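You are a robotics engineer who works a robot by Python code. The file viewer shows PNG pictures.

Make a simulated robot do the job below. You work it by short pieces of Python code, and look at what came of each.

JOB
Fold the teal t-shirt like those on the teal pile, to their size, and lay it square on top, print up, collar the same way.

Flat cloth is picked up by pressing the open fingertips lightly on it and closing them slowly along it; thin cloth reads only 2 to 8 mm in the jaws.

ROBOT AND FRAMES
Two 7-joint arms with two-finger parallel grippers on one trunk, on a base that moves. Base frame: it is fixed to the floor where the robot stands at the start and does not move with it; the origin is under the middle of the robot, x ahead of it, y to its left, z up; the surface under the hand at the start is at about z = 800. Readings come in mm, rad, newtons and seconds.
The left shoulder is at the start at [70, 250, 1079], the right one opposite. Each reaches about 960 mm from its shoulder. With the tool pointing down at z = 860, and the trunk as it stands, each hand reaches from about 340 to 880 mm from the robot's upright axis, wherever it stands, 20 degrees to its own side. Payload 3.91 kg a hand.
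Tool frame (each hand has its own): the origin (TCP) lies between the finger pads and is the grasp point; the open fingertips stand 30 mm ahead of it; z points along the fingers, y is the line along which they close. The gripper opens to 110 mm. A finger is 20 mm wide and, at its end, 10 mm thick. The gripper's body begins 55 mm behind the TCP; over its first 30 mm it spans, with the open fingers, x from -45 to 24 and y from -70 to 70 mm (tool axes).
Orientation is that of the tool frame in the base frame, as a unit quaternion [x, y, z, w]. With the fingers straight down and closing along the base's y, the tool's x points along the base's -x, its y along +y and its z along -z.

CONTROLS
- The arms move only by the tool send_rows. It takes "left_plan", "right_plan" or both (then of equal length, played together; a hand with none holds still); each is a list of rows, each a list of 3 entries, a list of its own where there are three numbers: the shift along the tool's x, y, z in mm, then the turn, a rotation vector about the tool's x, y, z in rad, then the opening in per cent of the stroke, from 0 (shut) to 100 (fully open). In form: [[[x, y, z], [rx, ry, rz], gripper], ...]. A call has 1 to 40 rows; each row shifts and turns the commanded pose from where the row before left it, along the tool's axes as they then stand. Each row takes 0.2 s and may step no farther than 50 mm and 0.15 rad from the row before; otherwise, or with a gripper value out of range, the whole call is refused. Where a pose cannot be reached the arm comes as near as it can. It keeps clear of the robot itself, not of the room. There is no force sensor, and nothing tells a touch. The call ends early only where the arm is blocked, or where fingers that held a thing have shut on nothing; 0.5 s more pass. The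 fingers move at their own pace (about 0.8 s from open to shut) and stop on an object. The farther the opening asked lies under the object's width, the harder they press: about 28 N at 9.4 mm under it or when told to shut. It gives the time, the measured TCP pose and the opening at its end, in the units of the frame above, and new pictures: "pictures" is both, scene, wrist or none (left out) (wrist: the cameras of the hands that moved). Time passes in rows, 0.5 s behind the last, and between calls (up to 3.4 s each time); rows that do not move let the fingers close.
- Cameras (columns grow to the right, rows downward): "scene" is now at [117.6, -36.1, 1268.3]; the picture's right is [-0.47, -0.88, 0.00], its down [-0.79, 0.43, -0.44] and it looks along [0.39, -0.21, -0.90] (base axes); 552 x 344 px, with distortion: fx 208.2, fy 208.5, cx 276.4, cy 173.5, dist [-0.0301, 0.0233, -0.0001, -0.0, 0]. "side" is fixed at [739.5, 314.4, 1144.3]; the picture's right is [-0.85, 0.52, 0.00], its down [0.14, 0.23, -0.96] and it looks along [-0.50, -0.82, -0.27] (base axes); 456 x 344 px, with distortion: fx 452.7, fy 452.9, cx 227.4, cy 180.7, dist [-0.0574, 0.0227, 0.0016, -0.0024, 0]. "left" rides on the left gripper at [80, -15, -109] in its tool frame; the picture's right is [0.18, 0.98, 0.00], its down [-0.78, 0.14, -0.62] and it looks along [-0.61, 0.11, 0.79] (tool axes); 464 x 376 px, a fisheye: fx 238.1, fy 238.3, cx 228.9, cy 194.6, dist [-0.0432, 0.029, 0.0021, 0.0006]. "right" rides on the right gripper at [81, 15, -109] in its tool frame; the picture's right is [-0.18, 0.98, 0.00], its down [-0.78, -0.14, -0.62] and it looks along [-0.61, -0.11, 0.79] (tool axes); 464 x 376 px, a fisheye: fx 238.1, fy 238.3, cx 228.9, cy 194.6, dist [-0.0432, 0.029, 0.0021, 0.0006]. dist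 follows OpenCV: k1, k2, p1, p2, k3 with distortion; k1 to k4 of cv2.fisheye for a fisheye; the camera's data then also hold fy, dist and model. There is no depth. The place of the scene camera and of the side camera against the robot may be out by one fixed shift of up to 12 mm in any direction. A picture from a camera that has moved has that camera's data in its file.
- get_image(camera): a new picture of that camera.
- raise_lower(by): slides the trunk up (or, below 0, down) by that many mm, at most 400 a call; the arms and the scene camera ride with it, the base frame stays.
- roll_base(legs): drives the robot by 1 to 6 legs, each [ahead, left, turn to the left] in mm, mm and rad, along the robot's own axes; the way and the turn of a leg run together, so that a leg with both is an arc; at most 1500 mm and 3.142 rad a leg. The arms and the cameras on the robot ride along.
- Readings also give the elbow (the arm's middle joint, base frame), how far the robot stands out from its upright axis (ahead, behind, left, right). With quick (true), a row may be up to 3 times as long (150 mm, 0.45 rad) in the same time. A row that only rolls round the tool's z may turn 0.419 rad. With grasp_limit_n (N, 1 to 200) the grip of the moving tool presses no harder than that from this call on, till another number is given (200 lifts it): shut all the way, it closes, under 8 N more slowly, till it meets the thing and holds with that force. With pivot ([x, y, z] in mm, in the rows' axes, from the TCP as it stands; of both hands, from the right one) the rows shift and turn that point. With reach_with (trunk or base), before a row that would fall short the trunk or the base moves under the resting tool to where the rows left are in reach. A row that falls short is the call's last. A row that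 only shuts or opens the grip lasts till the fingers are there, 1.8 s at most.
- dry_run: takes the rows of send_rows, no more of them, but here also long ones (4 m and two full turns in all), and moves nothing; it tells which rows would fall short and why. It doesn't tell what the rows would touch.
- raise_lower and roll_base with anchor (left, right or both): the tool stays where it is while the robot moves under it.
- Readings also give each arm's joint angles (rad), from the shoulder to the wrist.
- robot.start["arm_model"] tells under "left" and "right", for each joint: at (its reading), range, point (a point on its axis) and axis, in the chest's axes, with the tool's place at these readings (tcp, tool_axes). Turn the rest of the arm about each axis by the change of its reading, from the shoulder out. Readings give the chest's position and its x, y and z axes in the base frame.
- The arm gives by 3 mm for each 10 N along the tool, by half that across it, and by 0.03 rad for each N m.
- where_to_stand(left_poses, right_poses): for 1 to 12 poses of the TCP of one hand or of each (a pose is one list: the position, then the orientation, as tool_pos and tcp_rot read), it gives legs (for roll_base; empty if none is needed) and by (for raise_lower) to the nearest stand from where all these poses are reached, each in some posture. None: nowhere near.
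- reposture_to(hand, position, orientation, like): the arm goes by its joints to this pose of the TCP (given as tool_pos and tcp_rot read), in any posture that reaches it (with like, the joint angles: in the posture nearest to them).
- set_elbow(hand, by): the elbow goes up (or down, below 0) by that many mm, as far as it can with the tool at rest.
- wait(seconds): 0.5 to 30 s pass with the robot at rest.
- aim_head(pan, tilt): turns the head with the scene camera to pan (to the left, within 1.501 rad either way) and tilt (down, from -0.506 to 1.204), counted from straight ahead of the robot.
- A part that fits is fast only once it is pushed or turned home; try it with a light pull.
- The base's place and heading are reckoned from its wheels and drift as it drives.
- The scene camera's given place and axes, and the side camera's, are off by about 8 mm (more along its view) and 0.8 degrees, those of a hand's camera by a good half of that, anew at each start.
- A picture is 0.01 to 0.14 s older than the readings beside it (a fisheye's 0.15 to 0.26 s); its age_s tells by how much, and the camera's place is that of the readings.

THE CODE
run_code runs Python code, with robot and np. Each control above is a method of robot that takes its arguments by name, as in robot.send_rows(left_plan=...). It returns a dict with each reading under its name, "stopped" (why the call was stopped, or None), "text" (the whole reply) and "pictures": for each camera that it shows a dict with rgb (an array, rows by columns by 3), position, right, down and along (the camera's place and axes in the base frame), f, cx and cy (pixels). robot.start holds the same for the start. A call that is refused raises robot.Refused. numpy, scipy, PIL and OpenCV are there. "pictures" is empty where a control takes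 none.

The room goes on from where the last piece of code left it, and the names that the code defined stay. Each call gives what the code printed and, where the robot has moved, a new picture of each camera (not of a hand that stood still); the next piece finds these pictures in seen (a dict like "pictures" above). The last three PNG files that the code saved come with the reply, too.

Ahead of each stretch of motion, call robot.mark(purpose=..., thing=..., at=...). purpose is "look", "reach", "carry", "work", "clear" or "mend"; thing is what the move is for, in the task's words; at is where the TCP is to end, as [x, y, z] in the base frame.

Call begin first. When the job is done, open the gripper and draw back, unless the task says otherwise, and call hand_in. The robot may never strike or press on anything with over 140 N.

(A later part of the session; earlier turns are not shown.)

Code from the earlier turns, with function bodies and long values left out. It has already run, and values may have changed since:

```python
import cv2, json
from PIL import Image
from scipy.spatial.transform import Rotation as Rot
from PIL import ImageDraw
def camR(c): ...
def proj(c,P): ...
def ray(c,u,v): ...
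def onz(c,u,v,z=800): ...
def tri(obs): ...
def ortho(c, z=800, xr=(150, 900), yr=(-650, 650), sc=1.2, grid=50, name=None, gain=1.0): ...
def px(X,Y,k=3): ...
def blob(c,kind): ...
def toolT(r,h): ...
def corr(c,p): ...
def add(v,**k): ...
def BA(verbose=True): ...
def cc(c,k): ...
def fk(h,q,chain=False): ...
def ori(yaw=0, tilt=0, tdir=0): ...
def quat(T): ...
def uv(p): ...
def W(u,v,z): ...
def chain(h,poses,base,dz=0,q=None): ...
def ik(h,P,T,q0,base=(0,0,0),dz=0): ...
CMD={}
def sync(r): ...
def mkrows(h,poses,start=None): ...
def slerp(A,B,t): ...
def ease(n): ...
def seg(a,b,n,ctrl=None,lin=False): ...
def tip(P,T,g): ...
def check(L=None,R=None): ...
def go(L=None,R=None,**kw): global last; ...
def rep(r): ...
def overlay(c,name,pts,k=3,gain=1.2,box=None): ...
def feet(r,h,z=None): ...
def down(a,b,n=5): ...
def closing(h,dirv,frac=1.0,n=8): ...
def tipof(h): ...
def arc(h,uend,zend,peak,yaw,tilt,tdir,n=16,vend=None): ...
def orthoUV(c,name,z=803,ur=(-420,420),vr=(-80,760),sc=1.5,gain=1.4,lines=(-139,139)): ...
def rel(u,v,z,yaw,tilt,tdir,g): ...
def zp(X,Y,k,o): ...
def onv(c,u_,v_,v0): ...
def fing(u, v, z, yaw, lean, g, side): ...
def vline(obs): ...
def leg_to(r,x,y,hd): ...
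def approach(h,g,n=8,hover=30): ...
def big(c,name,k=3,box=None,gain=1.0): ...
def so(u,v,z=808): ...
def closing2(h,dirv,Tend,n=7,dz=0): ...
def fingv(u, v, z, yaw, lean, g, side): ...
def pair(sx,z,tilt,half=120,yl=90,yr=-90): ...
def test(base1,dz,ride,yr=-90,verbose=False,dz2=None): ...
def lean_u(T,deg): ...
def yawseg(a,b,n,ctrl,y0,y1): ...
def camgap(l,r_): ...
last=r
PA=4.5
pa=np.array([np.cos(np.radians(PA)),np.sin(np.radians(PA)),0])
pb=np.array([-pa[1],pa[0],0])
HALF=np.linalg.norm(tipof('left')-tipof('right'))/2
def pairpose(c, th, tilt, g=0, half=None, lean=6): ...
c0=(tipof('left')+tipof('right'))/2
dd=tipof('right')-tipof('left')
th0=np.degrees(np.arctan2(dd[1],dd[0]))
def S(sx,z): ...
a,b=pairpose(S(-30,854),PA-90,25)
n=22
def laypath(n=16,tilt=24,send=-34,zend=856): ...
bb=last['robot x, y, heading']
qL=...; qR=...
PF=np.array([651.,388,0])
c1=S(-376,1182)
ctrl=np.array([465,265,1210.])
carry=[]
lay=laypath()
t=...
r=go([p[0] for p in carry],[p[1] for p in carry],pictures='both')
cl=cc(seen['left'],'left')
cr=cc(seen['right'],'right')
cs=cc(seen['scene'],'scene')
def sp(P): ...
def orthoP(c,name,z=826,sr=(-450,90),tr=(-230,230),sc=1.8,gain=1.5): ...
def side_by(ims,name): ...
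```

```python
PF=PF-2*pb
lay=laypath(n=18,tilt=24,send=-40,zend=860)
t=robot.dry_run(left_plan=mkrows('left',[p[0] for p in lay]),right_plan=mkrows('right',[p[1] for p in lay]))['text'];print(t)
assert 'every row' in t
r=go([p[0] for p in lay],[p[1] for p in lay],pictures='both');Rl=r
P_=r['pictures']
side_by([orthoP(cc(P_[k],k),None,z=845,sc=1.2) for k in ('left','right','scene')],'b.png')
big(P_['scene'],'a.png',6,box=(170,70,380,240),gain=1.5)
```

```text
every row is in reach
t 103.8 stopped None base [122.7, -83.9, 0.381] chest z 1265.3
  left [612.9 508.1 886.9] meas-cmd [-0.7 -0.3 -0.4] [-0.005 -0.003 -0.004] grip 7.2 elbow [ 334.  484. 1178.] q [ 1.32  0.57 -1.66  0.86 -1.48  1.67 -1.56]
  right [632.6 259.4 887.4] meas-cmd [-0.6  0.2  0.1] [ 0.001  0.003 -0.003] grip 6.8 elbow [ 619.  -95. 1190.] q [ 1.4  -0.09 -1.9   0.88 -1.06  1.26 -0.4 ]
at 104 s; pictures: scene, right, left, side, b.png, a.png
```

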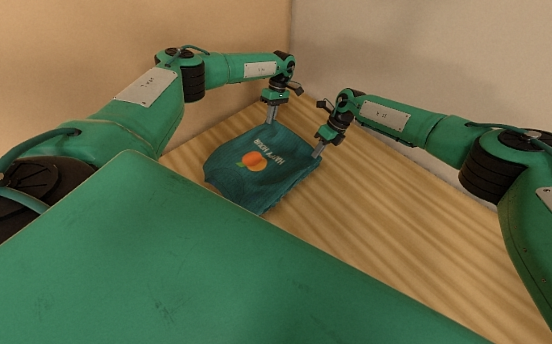

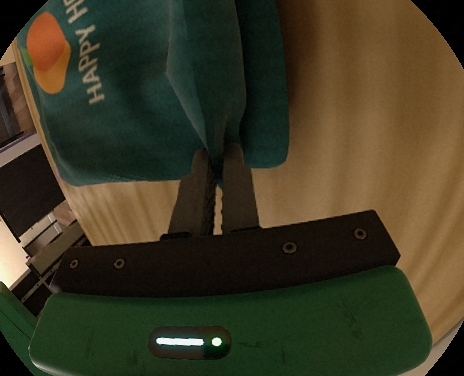

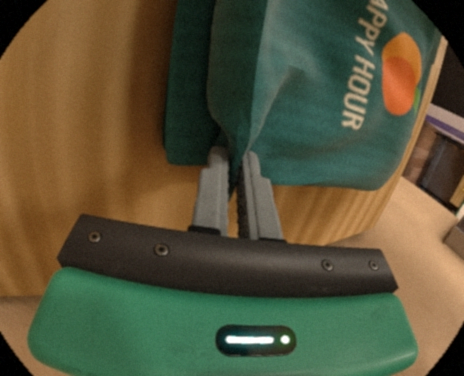

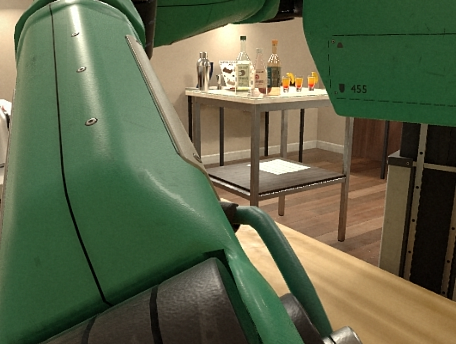

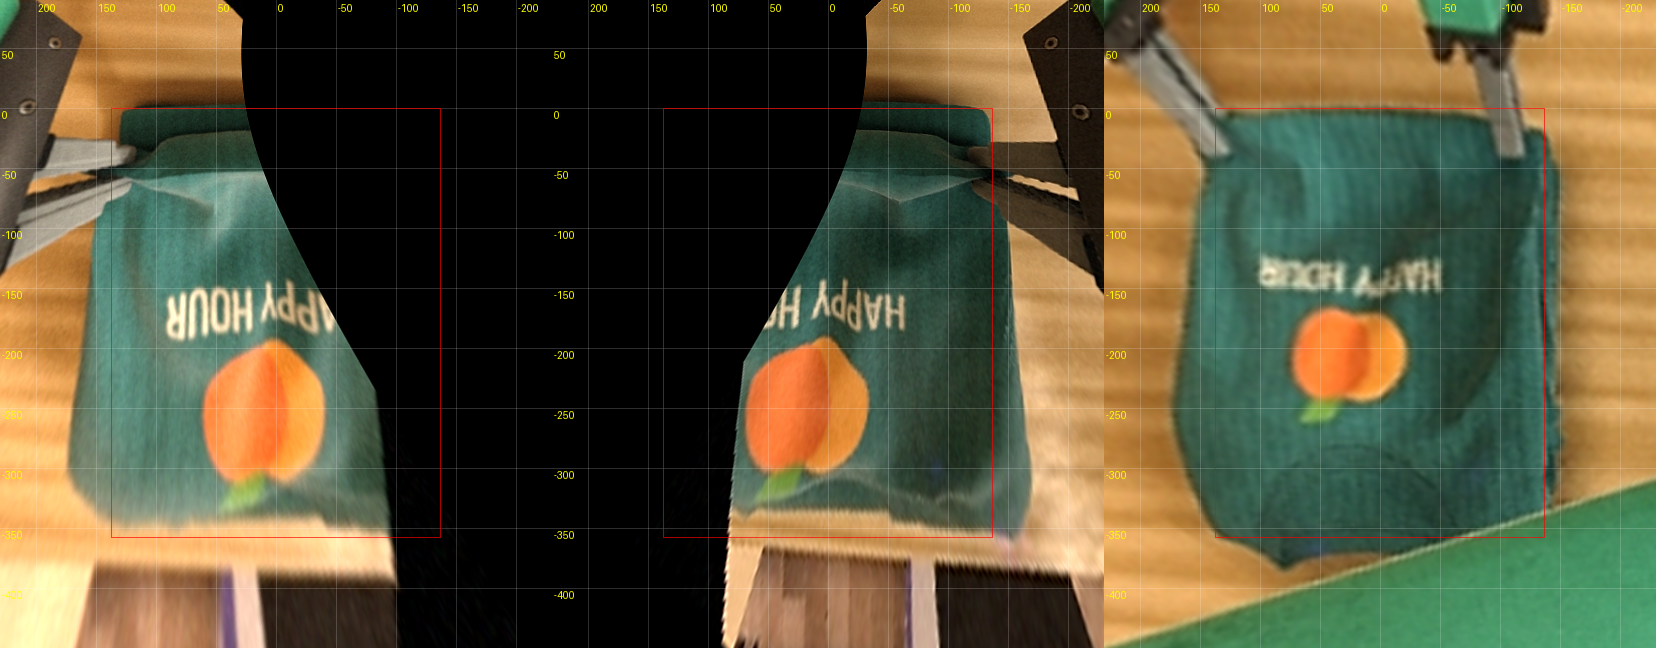

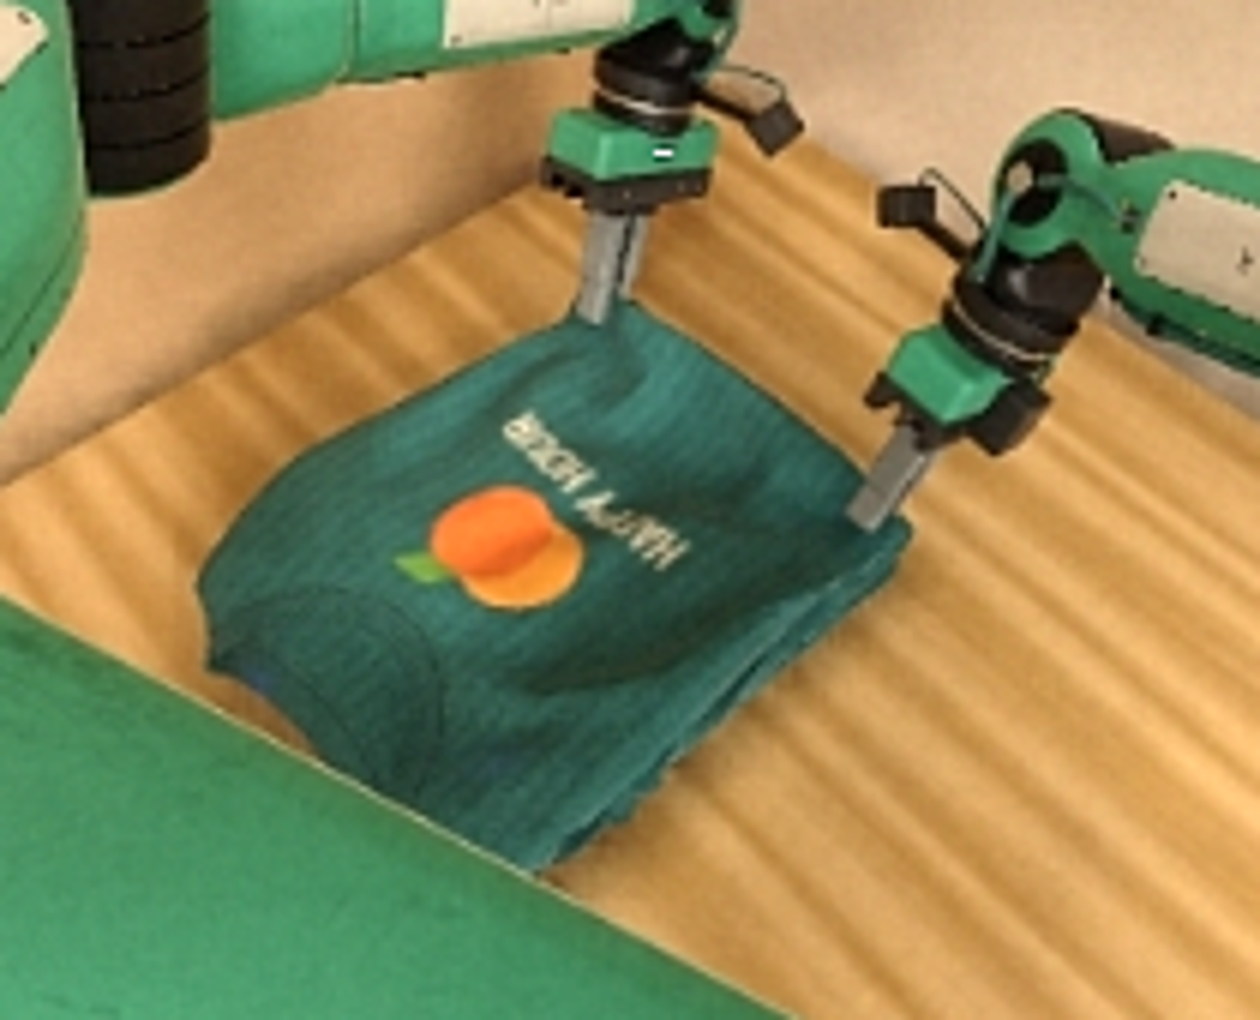

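```python
PF0=PF.copy()
def St(sx,t,z): return PF0+pa*sx+pb*t+np.array([0,0,z])
steps=[(-33,-1,857,24,0),(-27,-3,854,24,0),(-24,-4,851,24,0),(-24,-4,850,24,0)]
rel_=[(-21,-4,852,21,16),(-14,-4,855,15,28),(-4,-4,857,8,40),(8,-4,859,2,50),(22,-4,861,-3,56),(34,-4,868,-6,58),(40,-4,890,-6,60)]
Q=[pairpose(St(a,b,z),PA-90,tl,g) for a,b,z,tl,g in steps];Q2=[pairpose(St(a,b,z),PA-90,tl,g) for a,b,z,tl,g in rel_]
t=robot.dry_run(left_plan=mkrows('left',[p[0] for p in Q+Q2]),right_plan=mkrows('right',[p[1] for p in Q+Q2]))['text'];print(t)
assert 'every row' in t
r=go([p[0] for p in Q],[p[1] for p in Q],pictures='scene')
I1=orthoP(cc(r['pictures']['scene'],'scene'),None,z=845,sc=1.6)
I1.save('a.png')
```

```text
every row is in reach
t 105.6 stopped None base [122.6, -83.9, 0.381] chest z 1265.2
  left [628.9 505.5 878.8] meas-cmd [-0.9 -0.2  1.5] [-0.005  0.001 -0.007] grip 7.8 elbow [ 355.  464. 1170.] q [ 1.31  0.5  -1.66  0.73 -1.48  1.68 -1.62]
  right [648.9 256.9 879.1] meas-cmd [-0.5  0.4  1.8] [ 0.003  0.007 -0.002] grip 7.0 elbow [ 614.  -91. 1181.] q [ 1.37 -0.11 -1.89  0.8  -1.05  1.29 -0.47]
at 106 s; pictures: scene, right, left, side, a.png
```

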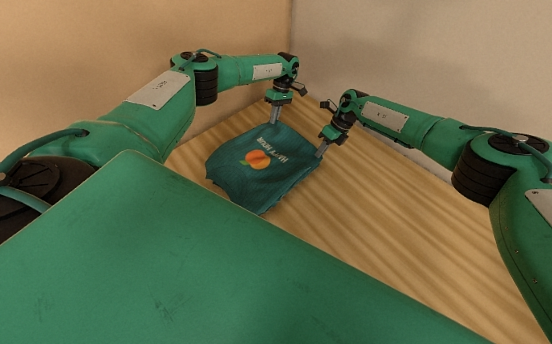

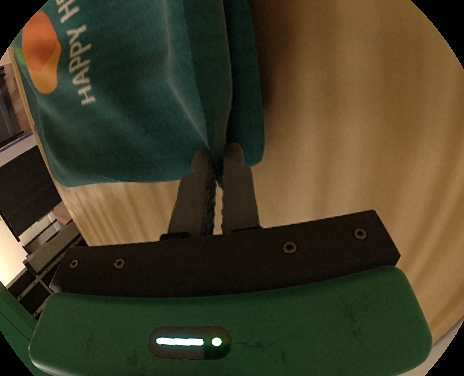

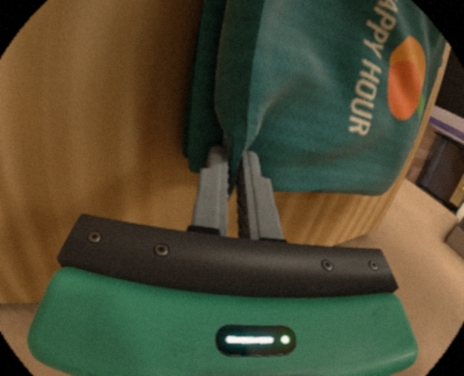

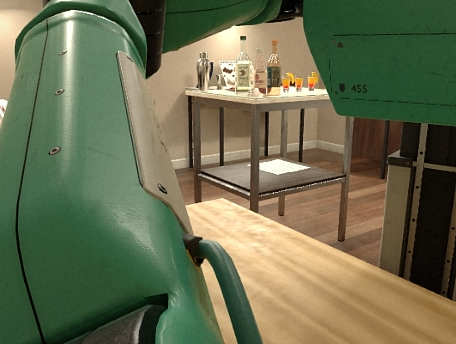

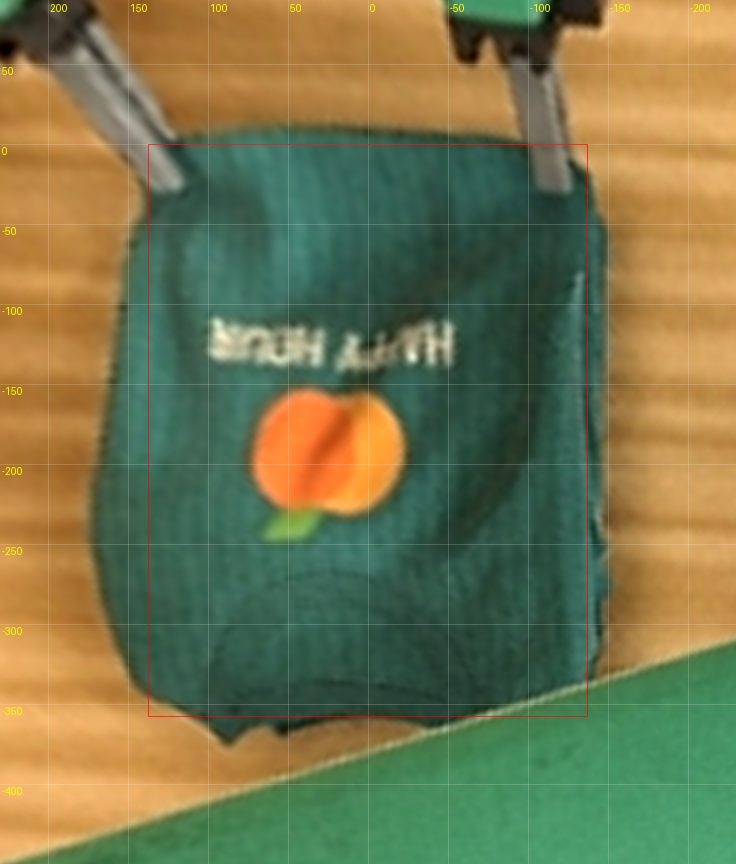

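```python
rel_=[(-24,-4,855,22,10),(-20,-4,859,17,22),(-12,-4,862,10,34),(0,-4,863,4,46),(14,-4,864,-2,54),(28,-4,868,-6,58),(36,-4,884,-6,60),(34,-4,915,-4,60),(24,-4,950,0,60)]
Q2=[pairpose(St(a,b,z),PA-90,tl,g) for a,b,z,tl,g in rel_]
t=robot.dry_run(left_plan=mkrows('left',[p[0] for p in Q2]),right_plan=mkrows('right',[p[1] for p in Q2]))['text'];print(t)
assert 'every row' in t
robot.mark(purpose="clear",thing="folded teal t-shirt on the pile",at=Q2[-1][0][0].tolist())
r=go([p[0] for p in Q2],[p[1] for p in Q2],pictures='both');Rm=r
P_=r['pictures']
side_by([orthoP(cc(P_[k],k),None,z=852,sc=1.2) for k in ('left','right','scene')],'b.png')
big(P_['scene'],'a.png',7,box=(180,90,350,230),gain=1.5)
```

```text
every row is in reach
t 108.5 stopped None base [122.7, -83.9, 0.379] chest z 1264.8
  left [664.8 508.7 979.8] meas-cmd [-0.8  0.2 -0. ] [-0.003 -0.005 -0.   ] grip 66.8 elbow [ 291.  521. 1223.] q [ 1.44  0.73 -1.58  1.14 -1.52  1.42 -1.46]
  right [685.  259.1 980. ] meas-cmd [-0.2 -0.2  0.2] [-0.004 -0.005 -0.004] grip 67.0 elbow [ 633. -109. 1298.] q [ 1.67 -0.05 -2.02  1.14 -1.26  1.11 -0.16]
at 108 s; pictures: scene, right, left, side, b.png, a.png
```

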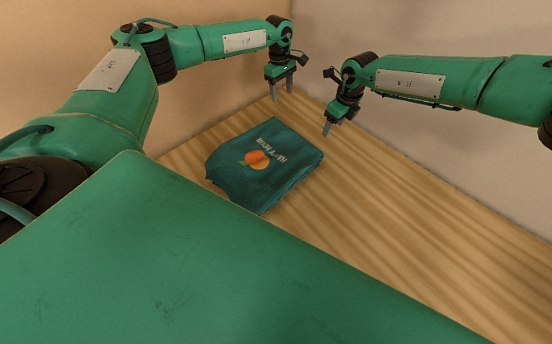

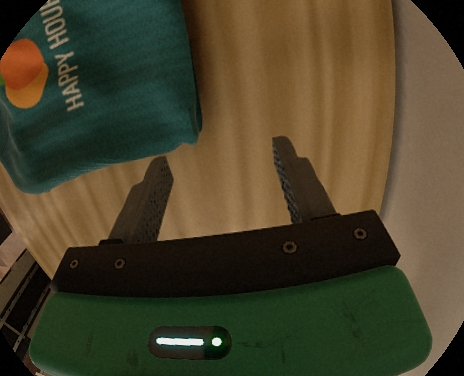

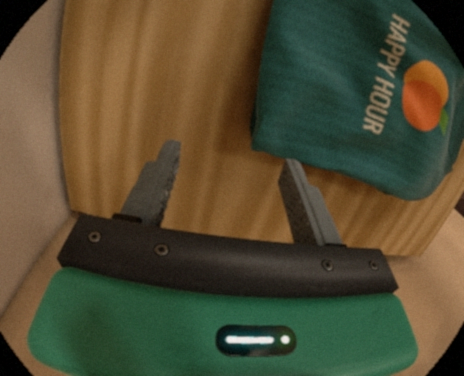

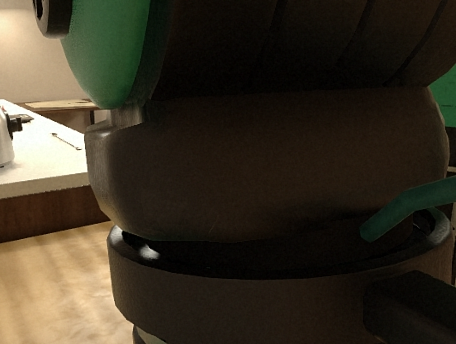

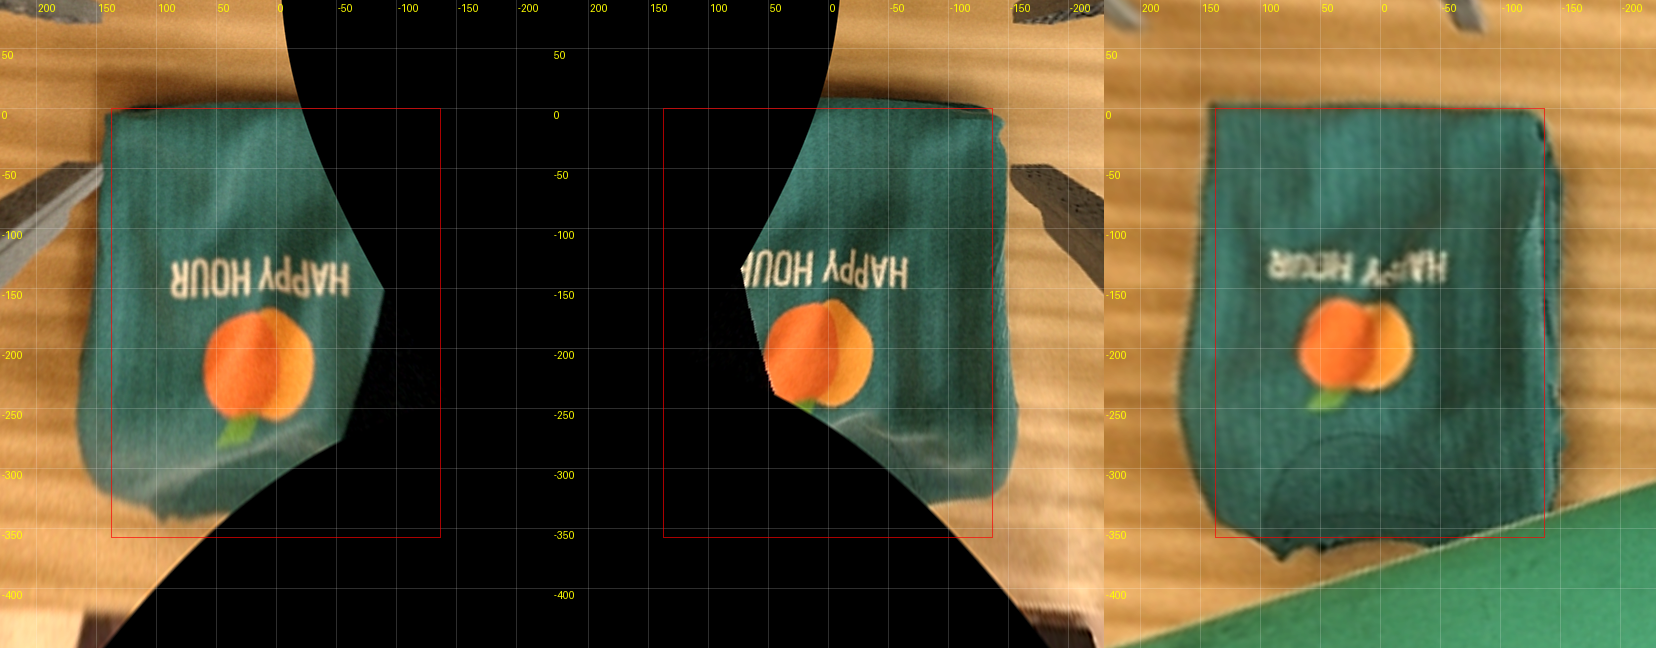

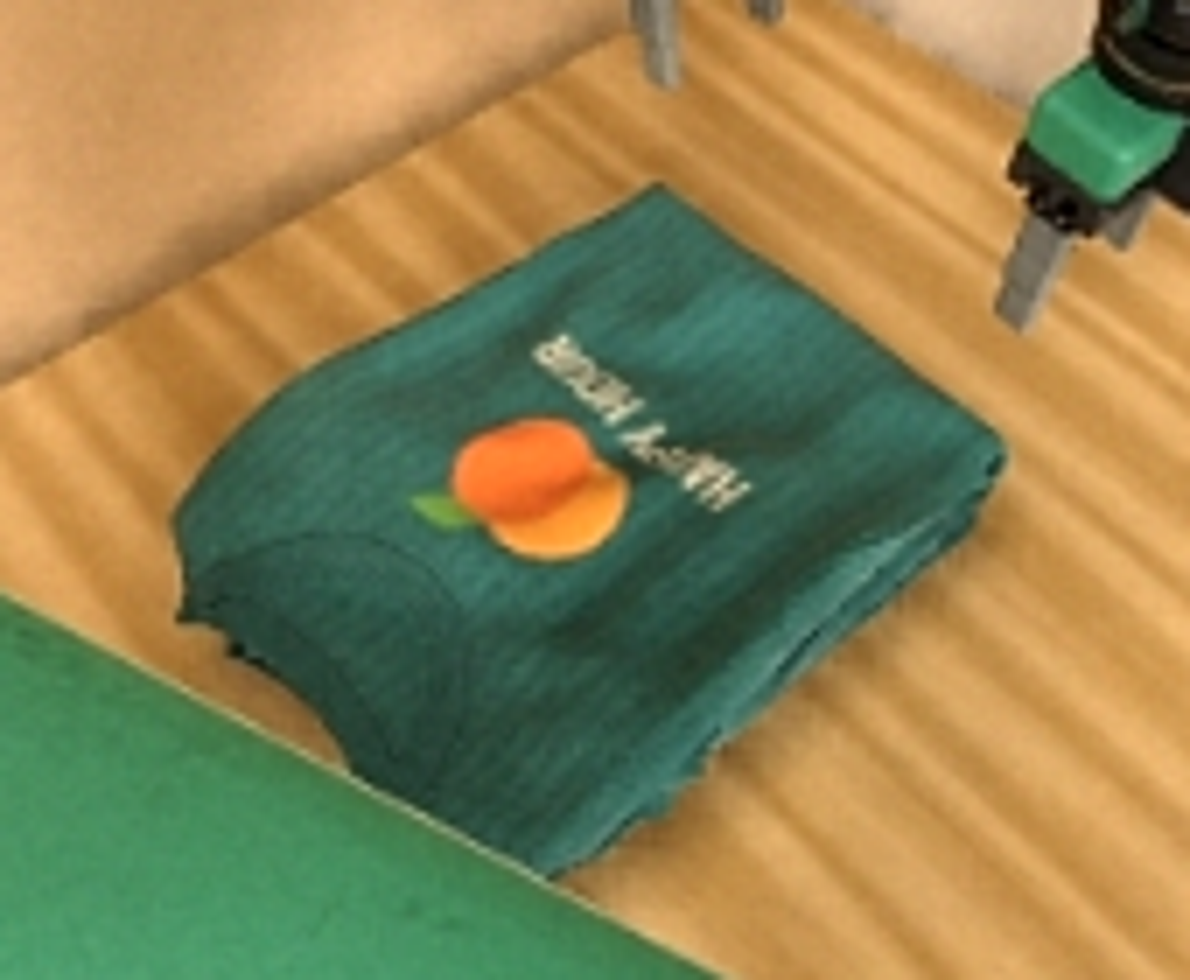

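```python
a,b=pairpose(St(-215,0,1020),PA-90,0,100,half=222,lean=0)
L=seg(CMD['left'],a,10,ctrl=a[0]*0.3+CMD['left'][0]*0.7+np.array([0,0,45]));R=seg(CMD['right'],b,10,ctrl=b[0]*0.3+CMD['right'][0]*0.7+np.array([0,0,45]))
qL=last['left_joint angles'];bb=last['robot x, y, heading']
for p in L[2::3]+[L[-1]]:
    qL,e,er,pts=ik('left',p[0],p[1],qL,bb,185);print(round(e,1),np.round(pts[3]),'wall',round(uv(pts[3])[1]+578),'hand to wall',round(uv(p[0])[1]+578))
check(L,R)
```

```text
0.0 [ 252.  545. 1236.] wall 154 hand to wall 193
0.0 [ 164.  572. 1252.] wall 124 hand to wall 160
0.0 [  70.  576. 1258.] wall 115 hand to wall 125
0.0 [  50.  575. 1259.] wall 116 hand to wall 117
left 10 max step 36.1 0.013
right 10 max step 35.7 0.013
every row is in reach
at 108 s; pictures: scene, side
```

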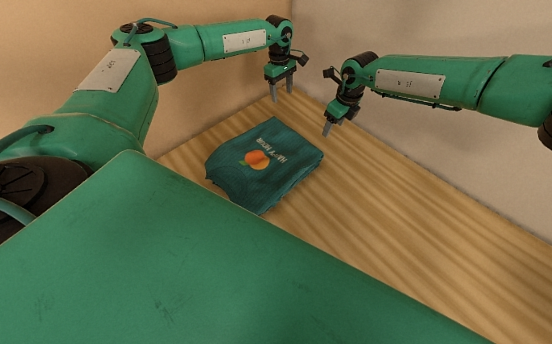

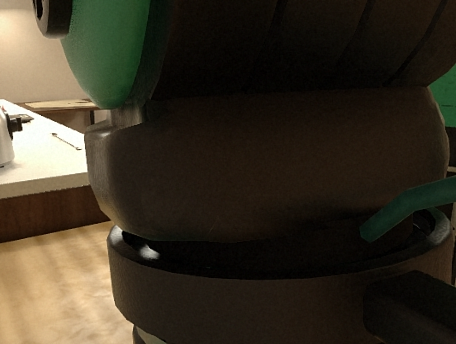

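```python
a,b=pairpose(St(-215,0,1040),PA-90,0,100,half=185,lean=0)
L=seg(CMD['left'],a,10,ctrl=a[0]*0.3+CMD['left'][0]*0.7+np.array([0,0,45]));R=seg(CMD['right'],b,10,ctrl=b[0]*0.3+CMD['right'][0]*0.7+np.array([0,0,45]))
robot.mark(purpose="clear",thing="folded teal t-shirt on the pile",at=a[0].tolist())
r=go(L,R,pictures='both');Rn=r
P_=r['pictures']
side_by([orthoP(cc(P_[k],k),None,z=852,sc=1.2) for k in ('left','right','scene')],'b.png')
big(P_['left'],'a.png',3,box=(0,0,464,220),gain=1.6);big(P_['right'],'c.png',3,box=(0,0,464,220),gain=1.8)
for k in ('left','right','scene'): print(k,sp(P_[k]['position']),P_[k]['position'][2])
```

```text
t 111.0 stopped None base [122.7, -83.9, 0.379] chest z 1264.8
  left [ 422.2  554.1 1069.1] meas-cmd [-0.1  0.5 -0.9] [-0.003 -0.    -0.001] grip 107.5 elbow [  49.  573. 1263.] q [ 1.54  1.36 -1.54  1.85 -1.58  1.57 -1.38]
  right [ 451.6  185.3 1069.5] meas-cmd [ 0.3  0.6 -0.5] [-0.004 -0.002 -0.002] grip 110.0 elbow [ 600. -114. 1424.] q [ 2.   -0.07 -1.95  1.83 -1.22  1.1   0.46]
left [-201.6  105.5] 1178.4
right [-199.3 -103.7] 1178.5
scene [-455.5 -349. ] 1462.9
at 111 s; pictures: scene, right, left, side, b.png, a.png, c.png
```

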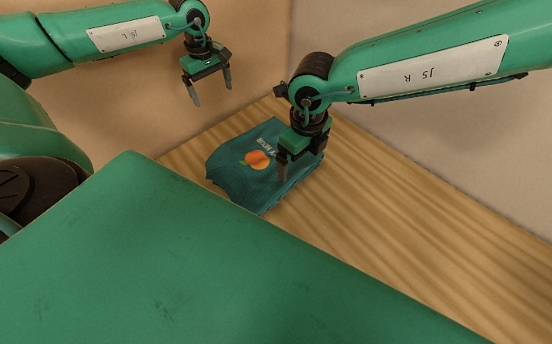

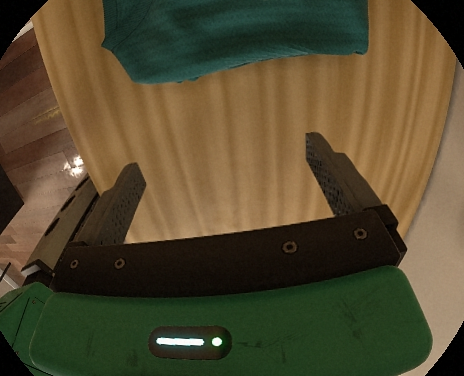

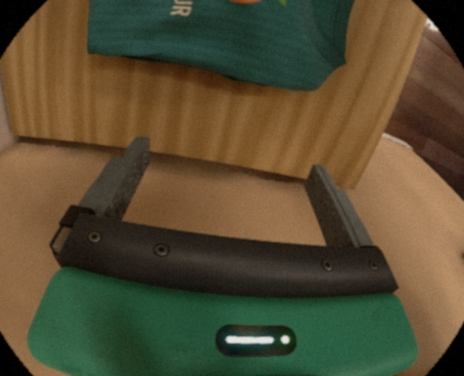

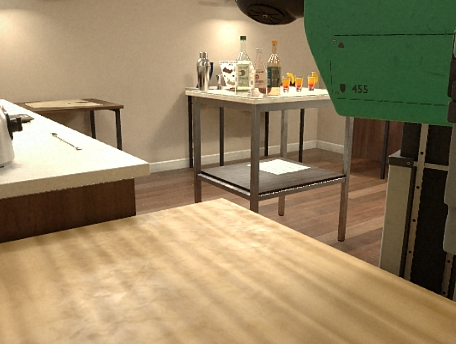

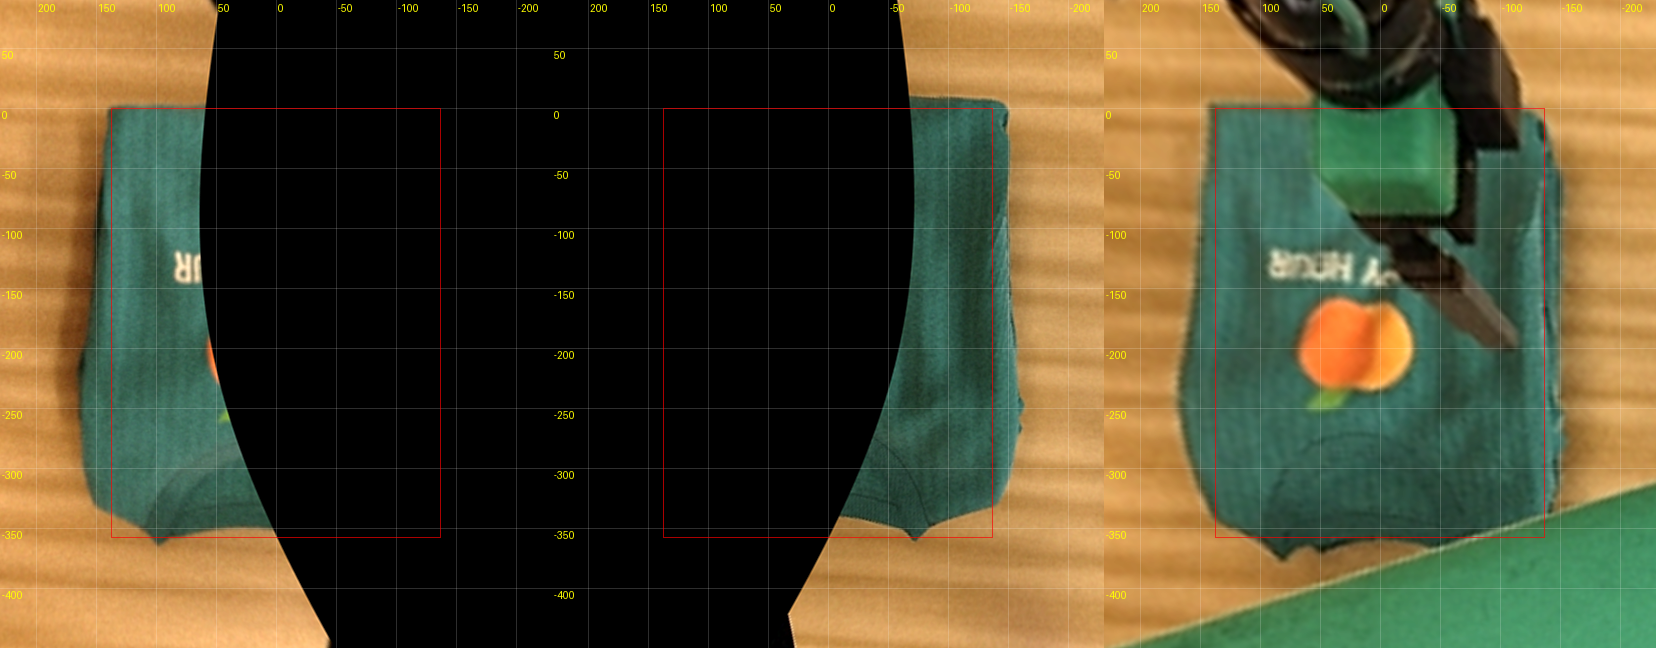

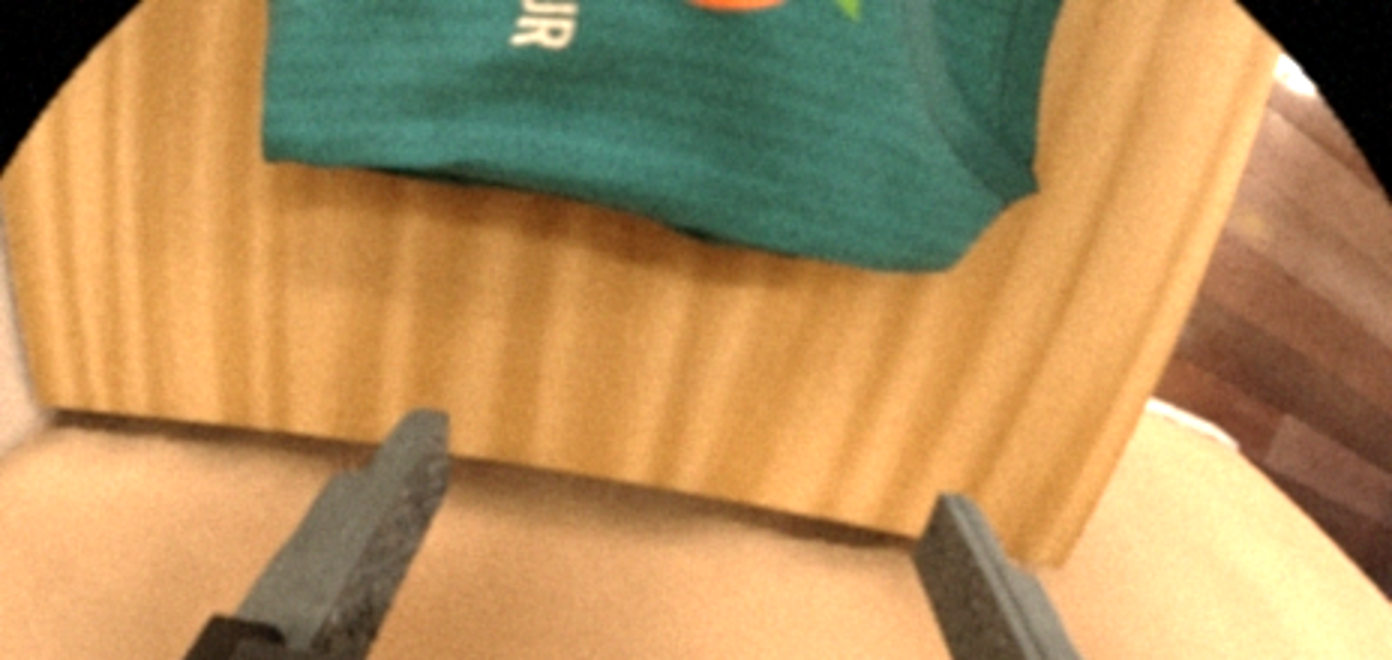

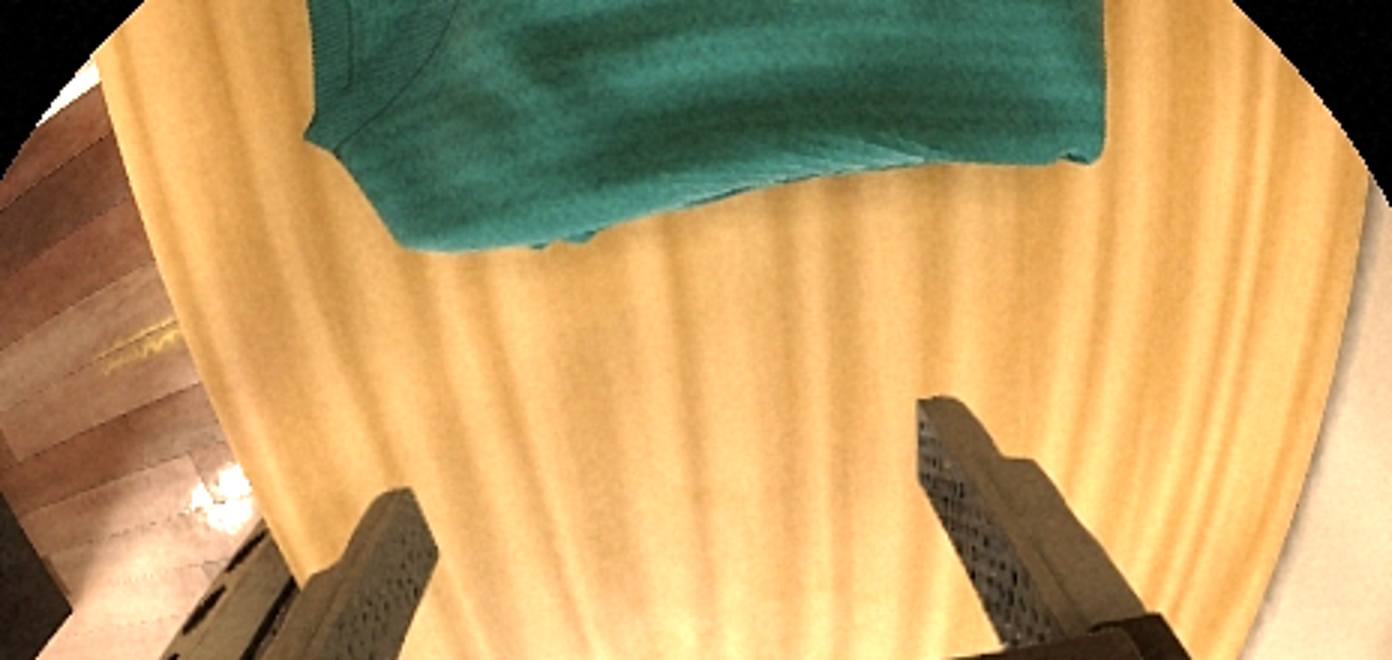

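```python
def cam_of(R_,k): return cc(R_['pictures'][k],k)
def po(c,s_,t_,z): return tuple(proj(c,PF+pa*s_+pb*t_+np.array([0,0,z]))[0])
sM,lM,rM,lN,rN=cam_of(Rm,'scene'),cam_of(Rm,'left'),cam_of(Rm,'right'),cam_of(Rn,'left'),cam_of(Rn,'right')
for nme,obs in [('leaf tip',[(sM,*po(sM,-250,61,852)),(lM,*po(lM,-283,50,852)),(lN,*px(857,21))]),
              ('R top',[(sM,*po(sM,-141,93,852)),(lM,*po(lM,-157,87,852)),(lN,*px(571,50))]),
              ('collar tip L',[(sM,*po(sM,-377,82,852)),(lN,*px(1040,190))]),
              ('fold corner L',[(sM,*po(sM,4,143,852)),(lM,*po(lM,-5,142,852)),(lN,*px(266,158))]),
              ('shoulder L',[(sM,*po(sM,-343,138,852)),(lN,*px(947,268))])]:
    Xp,e=tri(obs);print(nme,sp(Xp),round(Xp[2],1),e)
side_by([orthoP(lN,None,z=845,sc=2,tr=(30,200),sr=(-400,30),gain=2.2),orthoP(rN,None,z=845,sc=2,tr=(-200,-30),sr=(-400,30),gain=2.2)],'a.png')
```

```text
leaf tip [-257.4   50.6] 870.0 [array([-0.6, -0.1]), array([-0.5, -0.3]), array([-0.3, -1.2])]
R top [-147.5   85.6] 863.1 [array([-0.3, -0. ]), array([-0.3, -0.1]), array([-0.2, -0.5])]
collar tip L [-374.5   96.7] 832.1 [array([-0.2, -0. ]), array([-0.2, -0.3])]
fold corner L [ -3.4 138.1] 859.0 [array([-0.5,  0.1]), array([ 0. , -1.3]), array([-1.1,  0.3])]
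shoulder L [-338.7  153.3] 832.4 [array([0.2, 0. ]), array([0.2, 0.4])]
at 111 s; pictures: a.png
```

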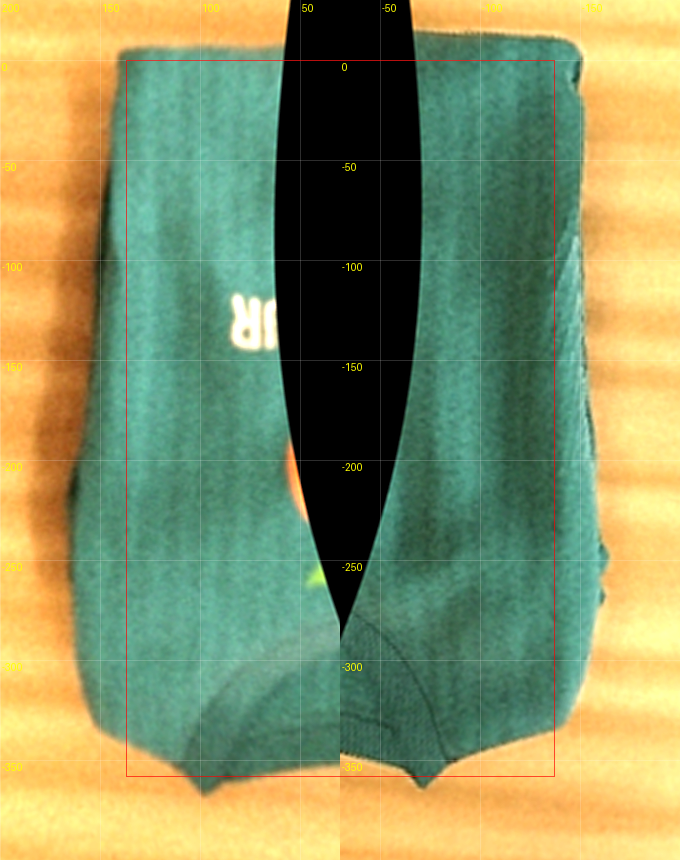

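```python
def sidepose(h,s_,face,z,g=73):
    sg=1 if h=='left' else -1
    return tip(PF+pa*s_+pb*(face+sg*10)+np.array([0,0,z]),ori(sg*90+PA),g)
l0=sidepose('left',-250,178,826);r0=sidepose('right',-250,-163,828)
L=seg(CMD['left'],l0,8,ctrl=l0[0]+np.array([0,0,120]));R=seg(CMD['right'],r0,8,ctrl=r0[0]+np.array([0,0,120]))
L+=[sidepose('left',-250,f,z) for f,z in [(170,824),(161,825),(152,829),(145,835),(138,840),(131,842),(126,843),(126,843)]]
R+=[sidepose('right',-250,f,z) for f,z in [(-158,827),(-152,828),(-147,831),(-142,836),(-138,840),(-134,842),(-131,843),(-131,843)]]
L2=[sidepose('left',-250,f,z) for f,z in [(132,843),(144,845),(158,852),(168,872),(172,905),(172,940)]]
R2=[sidepose('right',-250,f,z) for f,z in [(-136,843),(-146,845),(-158,852),(-168,872),(-172,905),(-172,940)]]
qL=last['left_joint angles'];bb=last['robot x, y, heading']
for p in (L+L2)[3::4]:
    qL,e,er,pts=ik('left',p[0],p[1],qL,bb,185);print(round(e,1),np.round(pts[3]),'wall',round(uv(pts[3])[1]+578))
check(L+L2,R+R2)
t=robot.dry_run(left_plan=mkrows('left',L+L2),right_plan=mkrows('right',R+R2))['text']
assert 'every row' in t
robot.mark(purpose="work",thing="sides of the folded teal t-shirt, squared to the pile",at=L[-1][0].tolist())
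r=go(L,R,pictures='both');Ro=r
P_=r['pictures']
side_by([orthoP(cc(P_[k],k),None,z=850,sc=1.2) for k in ('left','right','scene')],'b.png')
```

```text
0.0 [  36.  572. 1246.] wall 117
0.0 [  60.  573. 1219.] wall 118
0.0 [  62.  573. 1220.] wall 118
0.0 [  64.  574. 1221.] wall 117
0.0 [  46.  573. 1232.] wall 117
left 22 max step 35.0 0.0
right 22 max step 35.0 0.0
every row is in reach
t 114.5 stopped None base [122.7, -83.9, 0.379] chest z 1264.7
  left [390.8 501.6 872.4] meas-cmd [-0.5 -0.4 -0.6] [ 0.001 -0.001 -0.002] grip 79.5 elbow [  63.  572. 1226.] q [ 1.27  1.31 -1.78  1.9  -1.83  1.13 -1.21]
  right [412.2 226.4 873.3] meas-cmd [-0.8  0.6  0.3] [-0.003 -0.003 -0.001] grip 79.5 elbow [ 596.  -50. 1232.] q [ 1.51 -0.23 -2.05  1.6  -1.66  1.11  0.58]
at 115 s; pictures: scene, right, left, side, b.png
```

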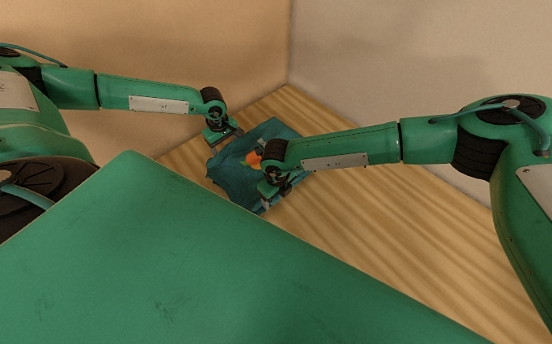

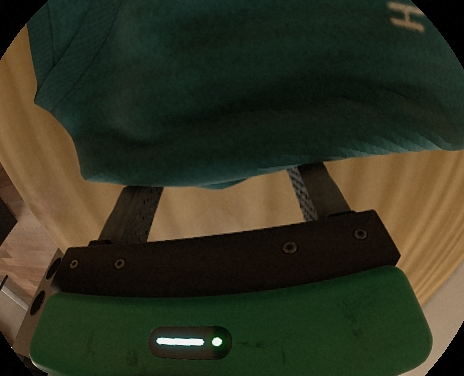

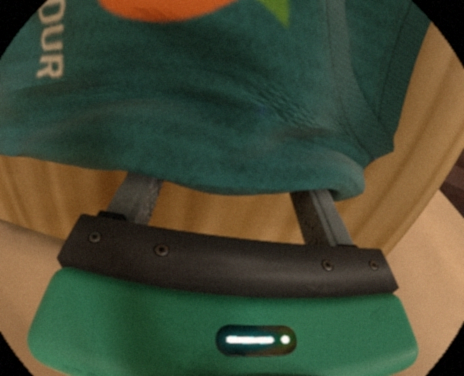

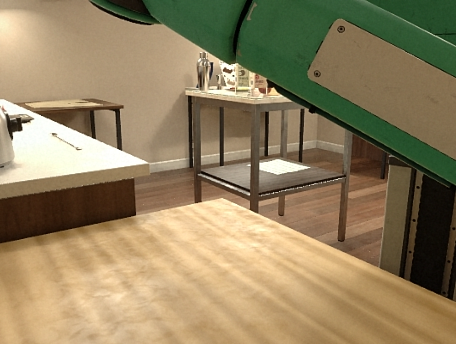

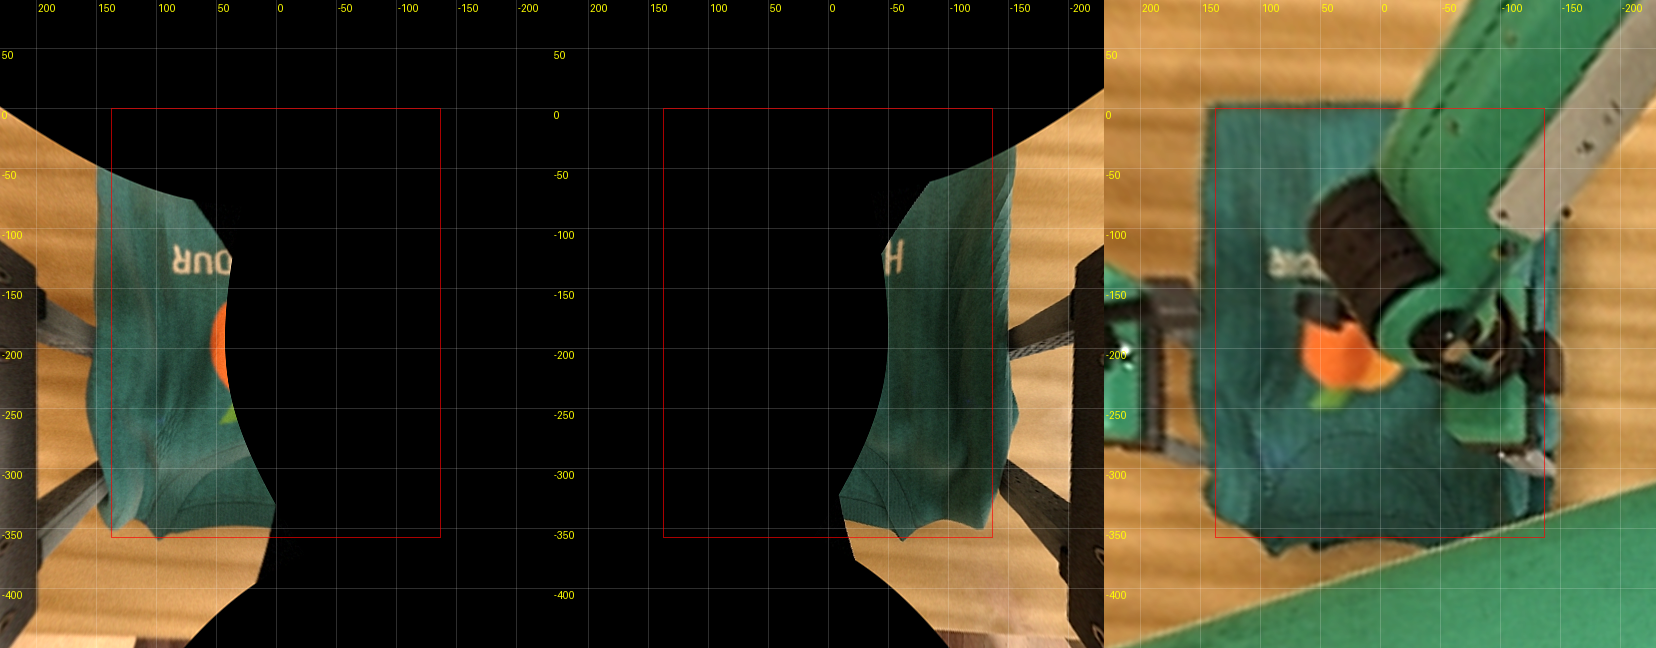

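```python
a,b=pairpose(St(-215,0,1040),PA-90,0,100,half=185,lean=0)
L=L2[:5]+seg(L2[4],a,5);R=R2[:5]+seg(R2[4],b,5)
robot.mark(purpose="clear",thing="folded teal t-shirt on the pile",at=a[0].tolist())
r=go(L,R,pictures='both');Rp=r
P_=r['pictures'];lP,rP,sP=cam_of(r,'left'),cam_of(r,'right'),cam_of(r,'scene')
side_by([orthoP(lN,None,z=850,sc=2,tr=(30,200),sr=(-400,30),gain=2.2),orthoP(lP,None,z=850,sc=2,tr=(30,200),sr=(-400,30),gain=2.2),orthoP(rN,None,z=850,sc=2,tr=(-200,-30),sr=(-400,30),gain=2.2),orthoP(rP,None,z=850,sc=2,tr=(-200,-30),sr=(-400,30),gain=2.2)],'a.png')
big(P_['scene'],'b.png',7,box=(180,90,350,230),gain=1.6)
```

```text
t 117.2 stopped None base [122.7, -83.9, 0.379] chest z 1264.4
  left [ 421.5  554.2 1069.2] meas-cmd [-0.8  0.6 -0.8] [-0.004 -0.002 -0.001] grip 109.8 elbow [  48.  572. 1261.] q [ 1.53  1.36 -1.53  1.85 -1.58  1.57 -1.38]
  right [ 451.1  185.2 1070. ] meas-cmd [-0.2  0.5  0. ] [-0.001 -0.004 -0.002] grip 110.0 elbow [ 632. -127. 1356.] q [ 1.81 -0.01 -1.78  1.83 -1.39  1.31  0.52]
at 117 s; pictures: scene, right, left, side, a.png, b.png
```

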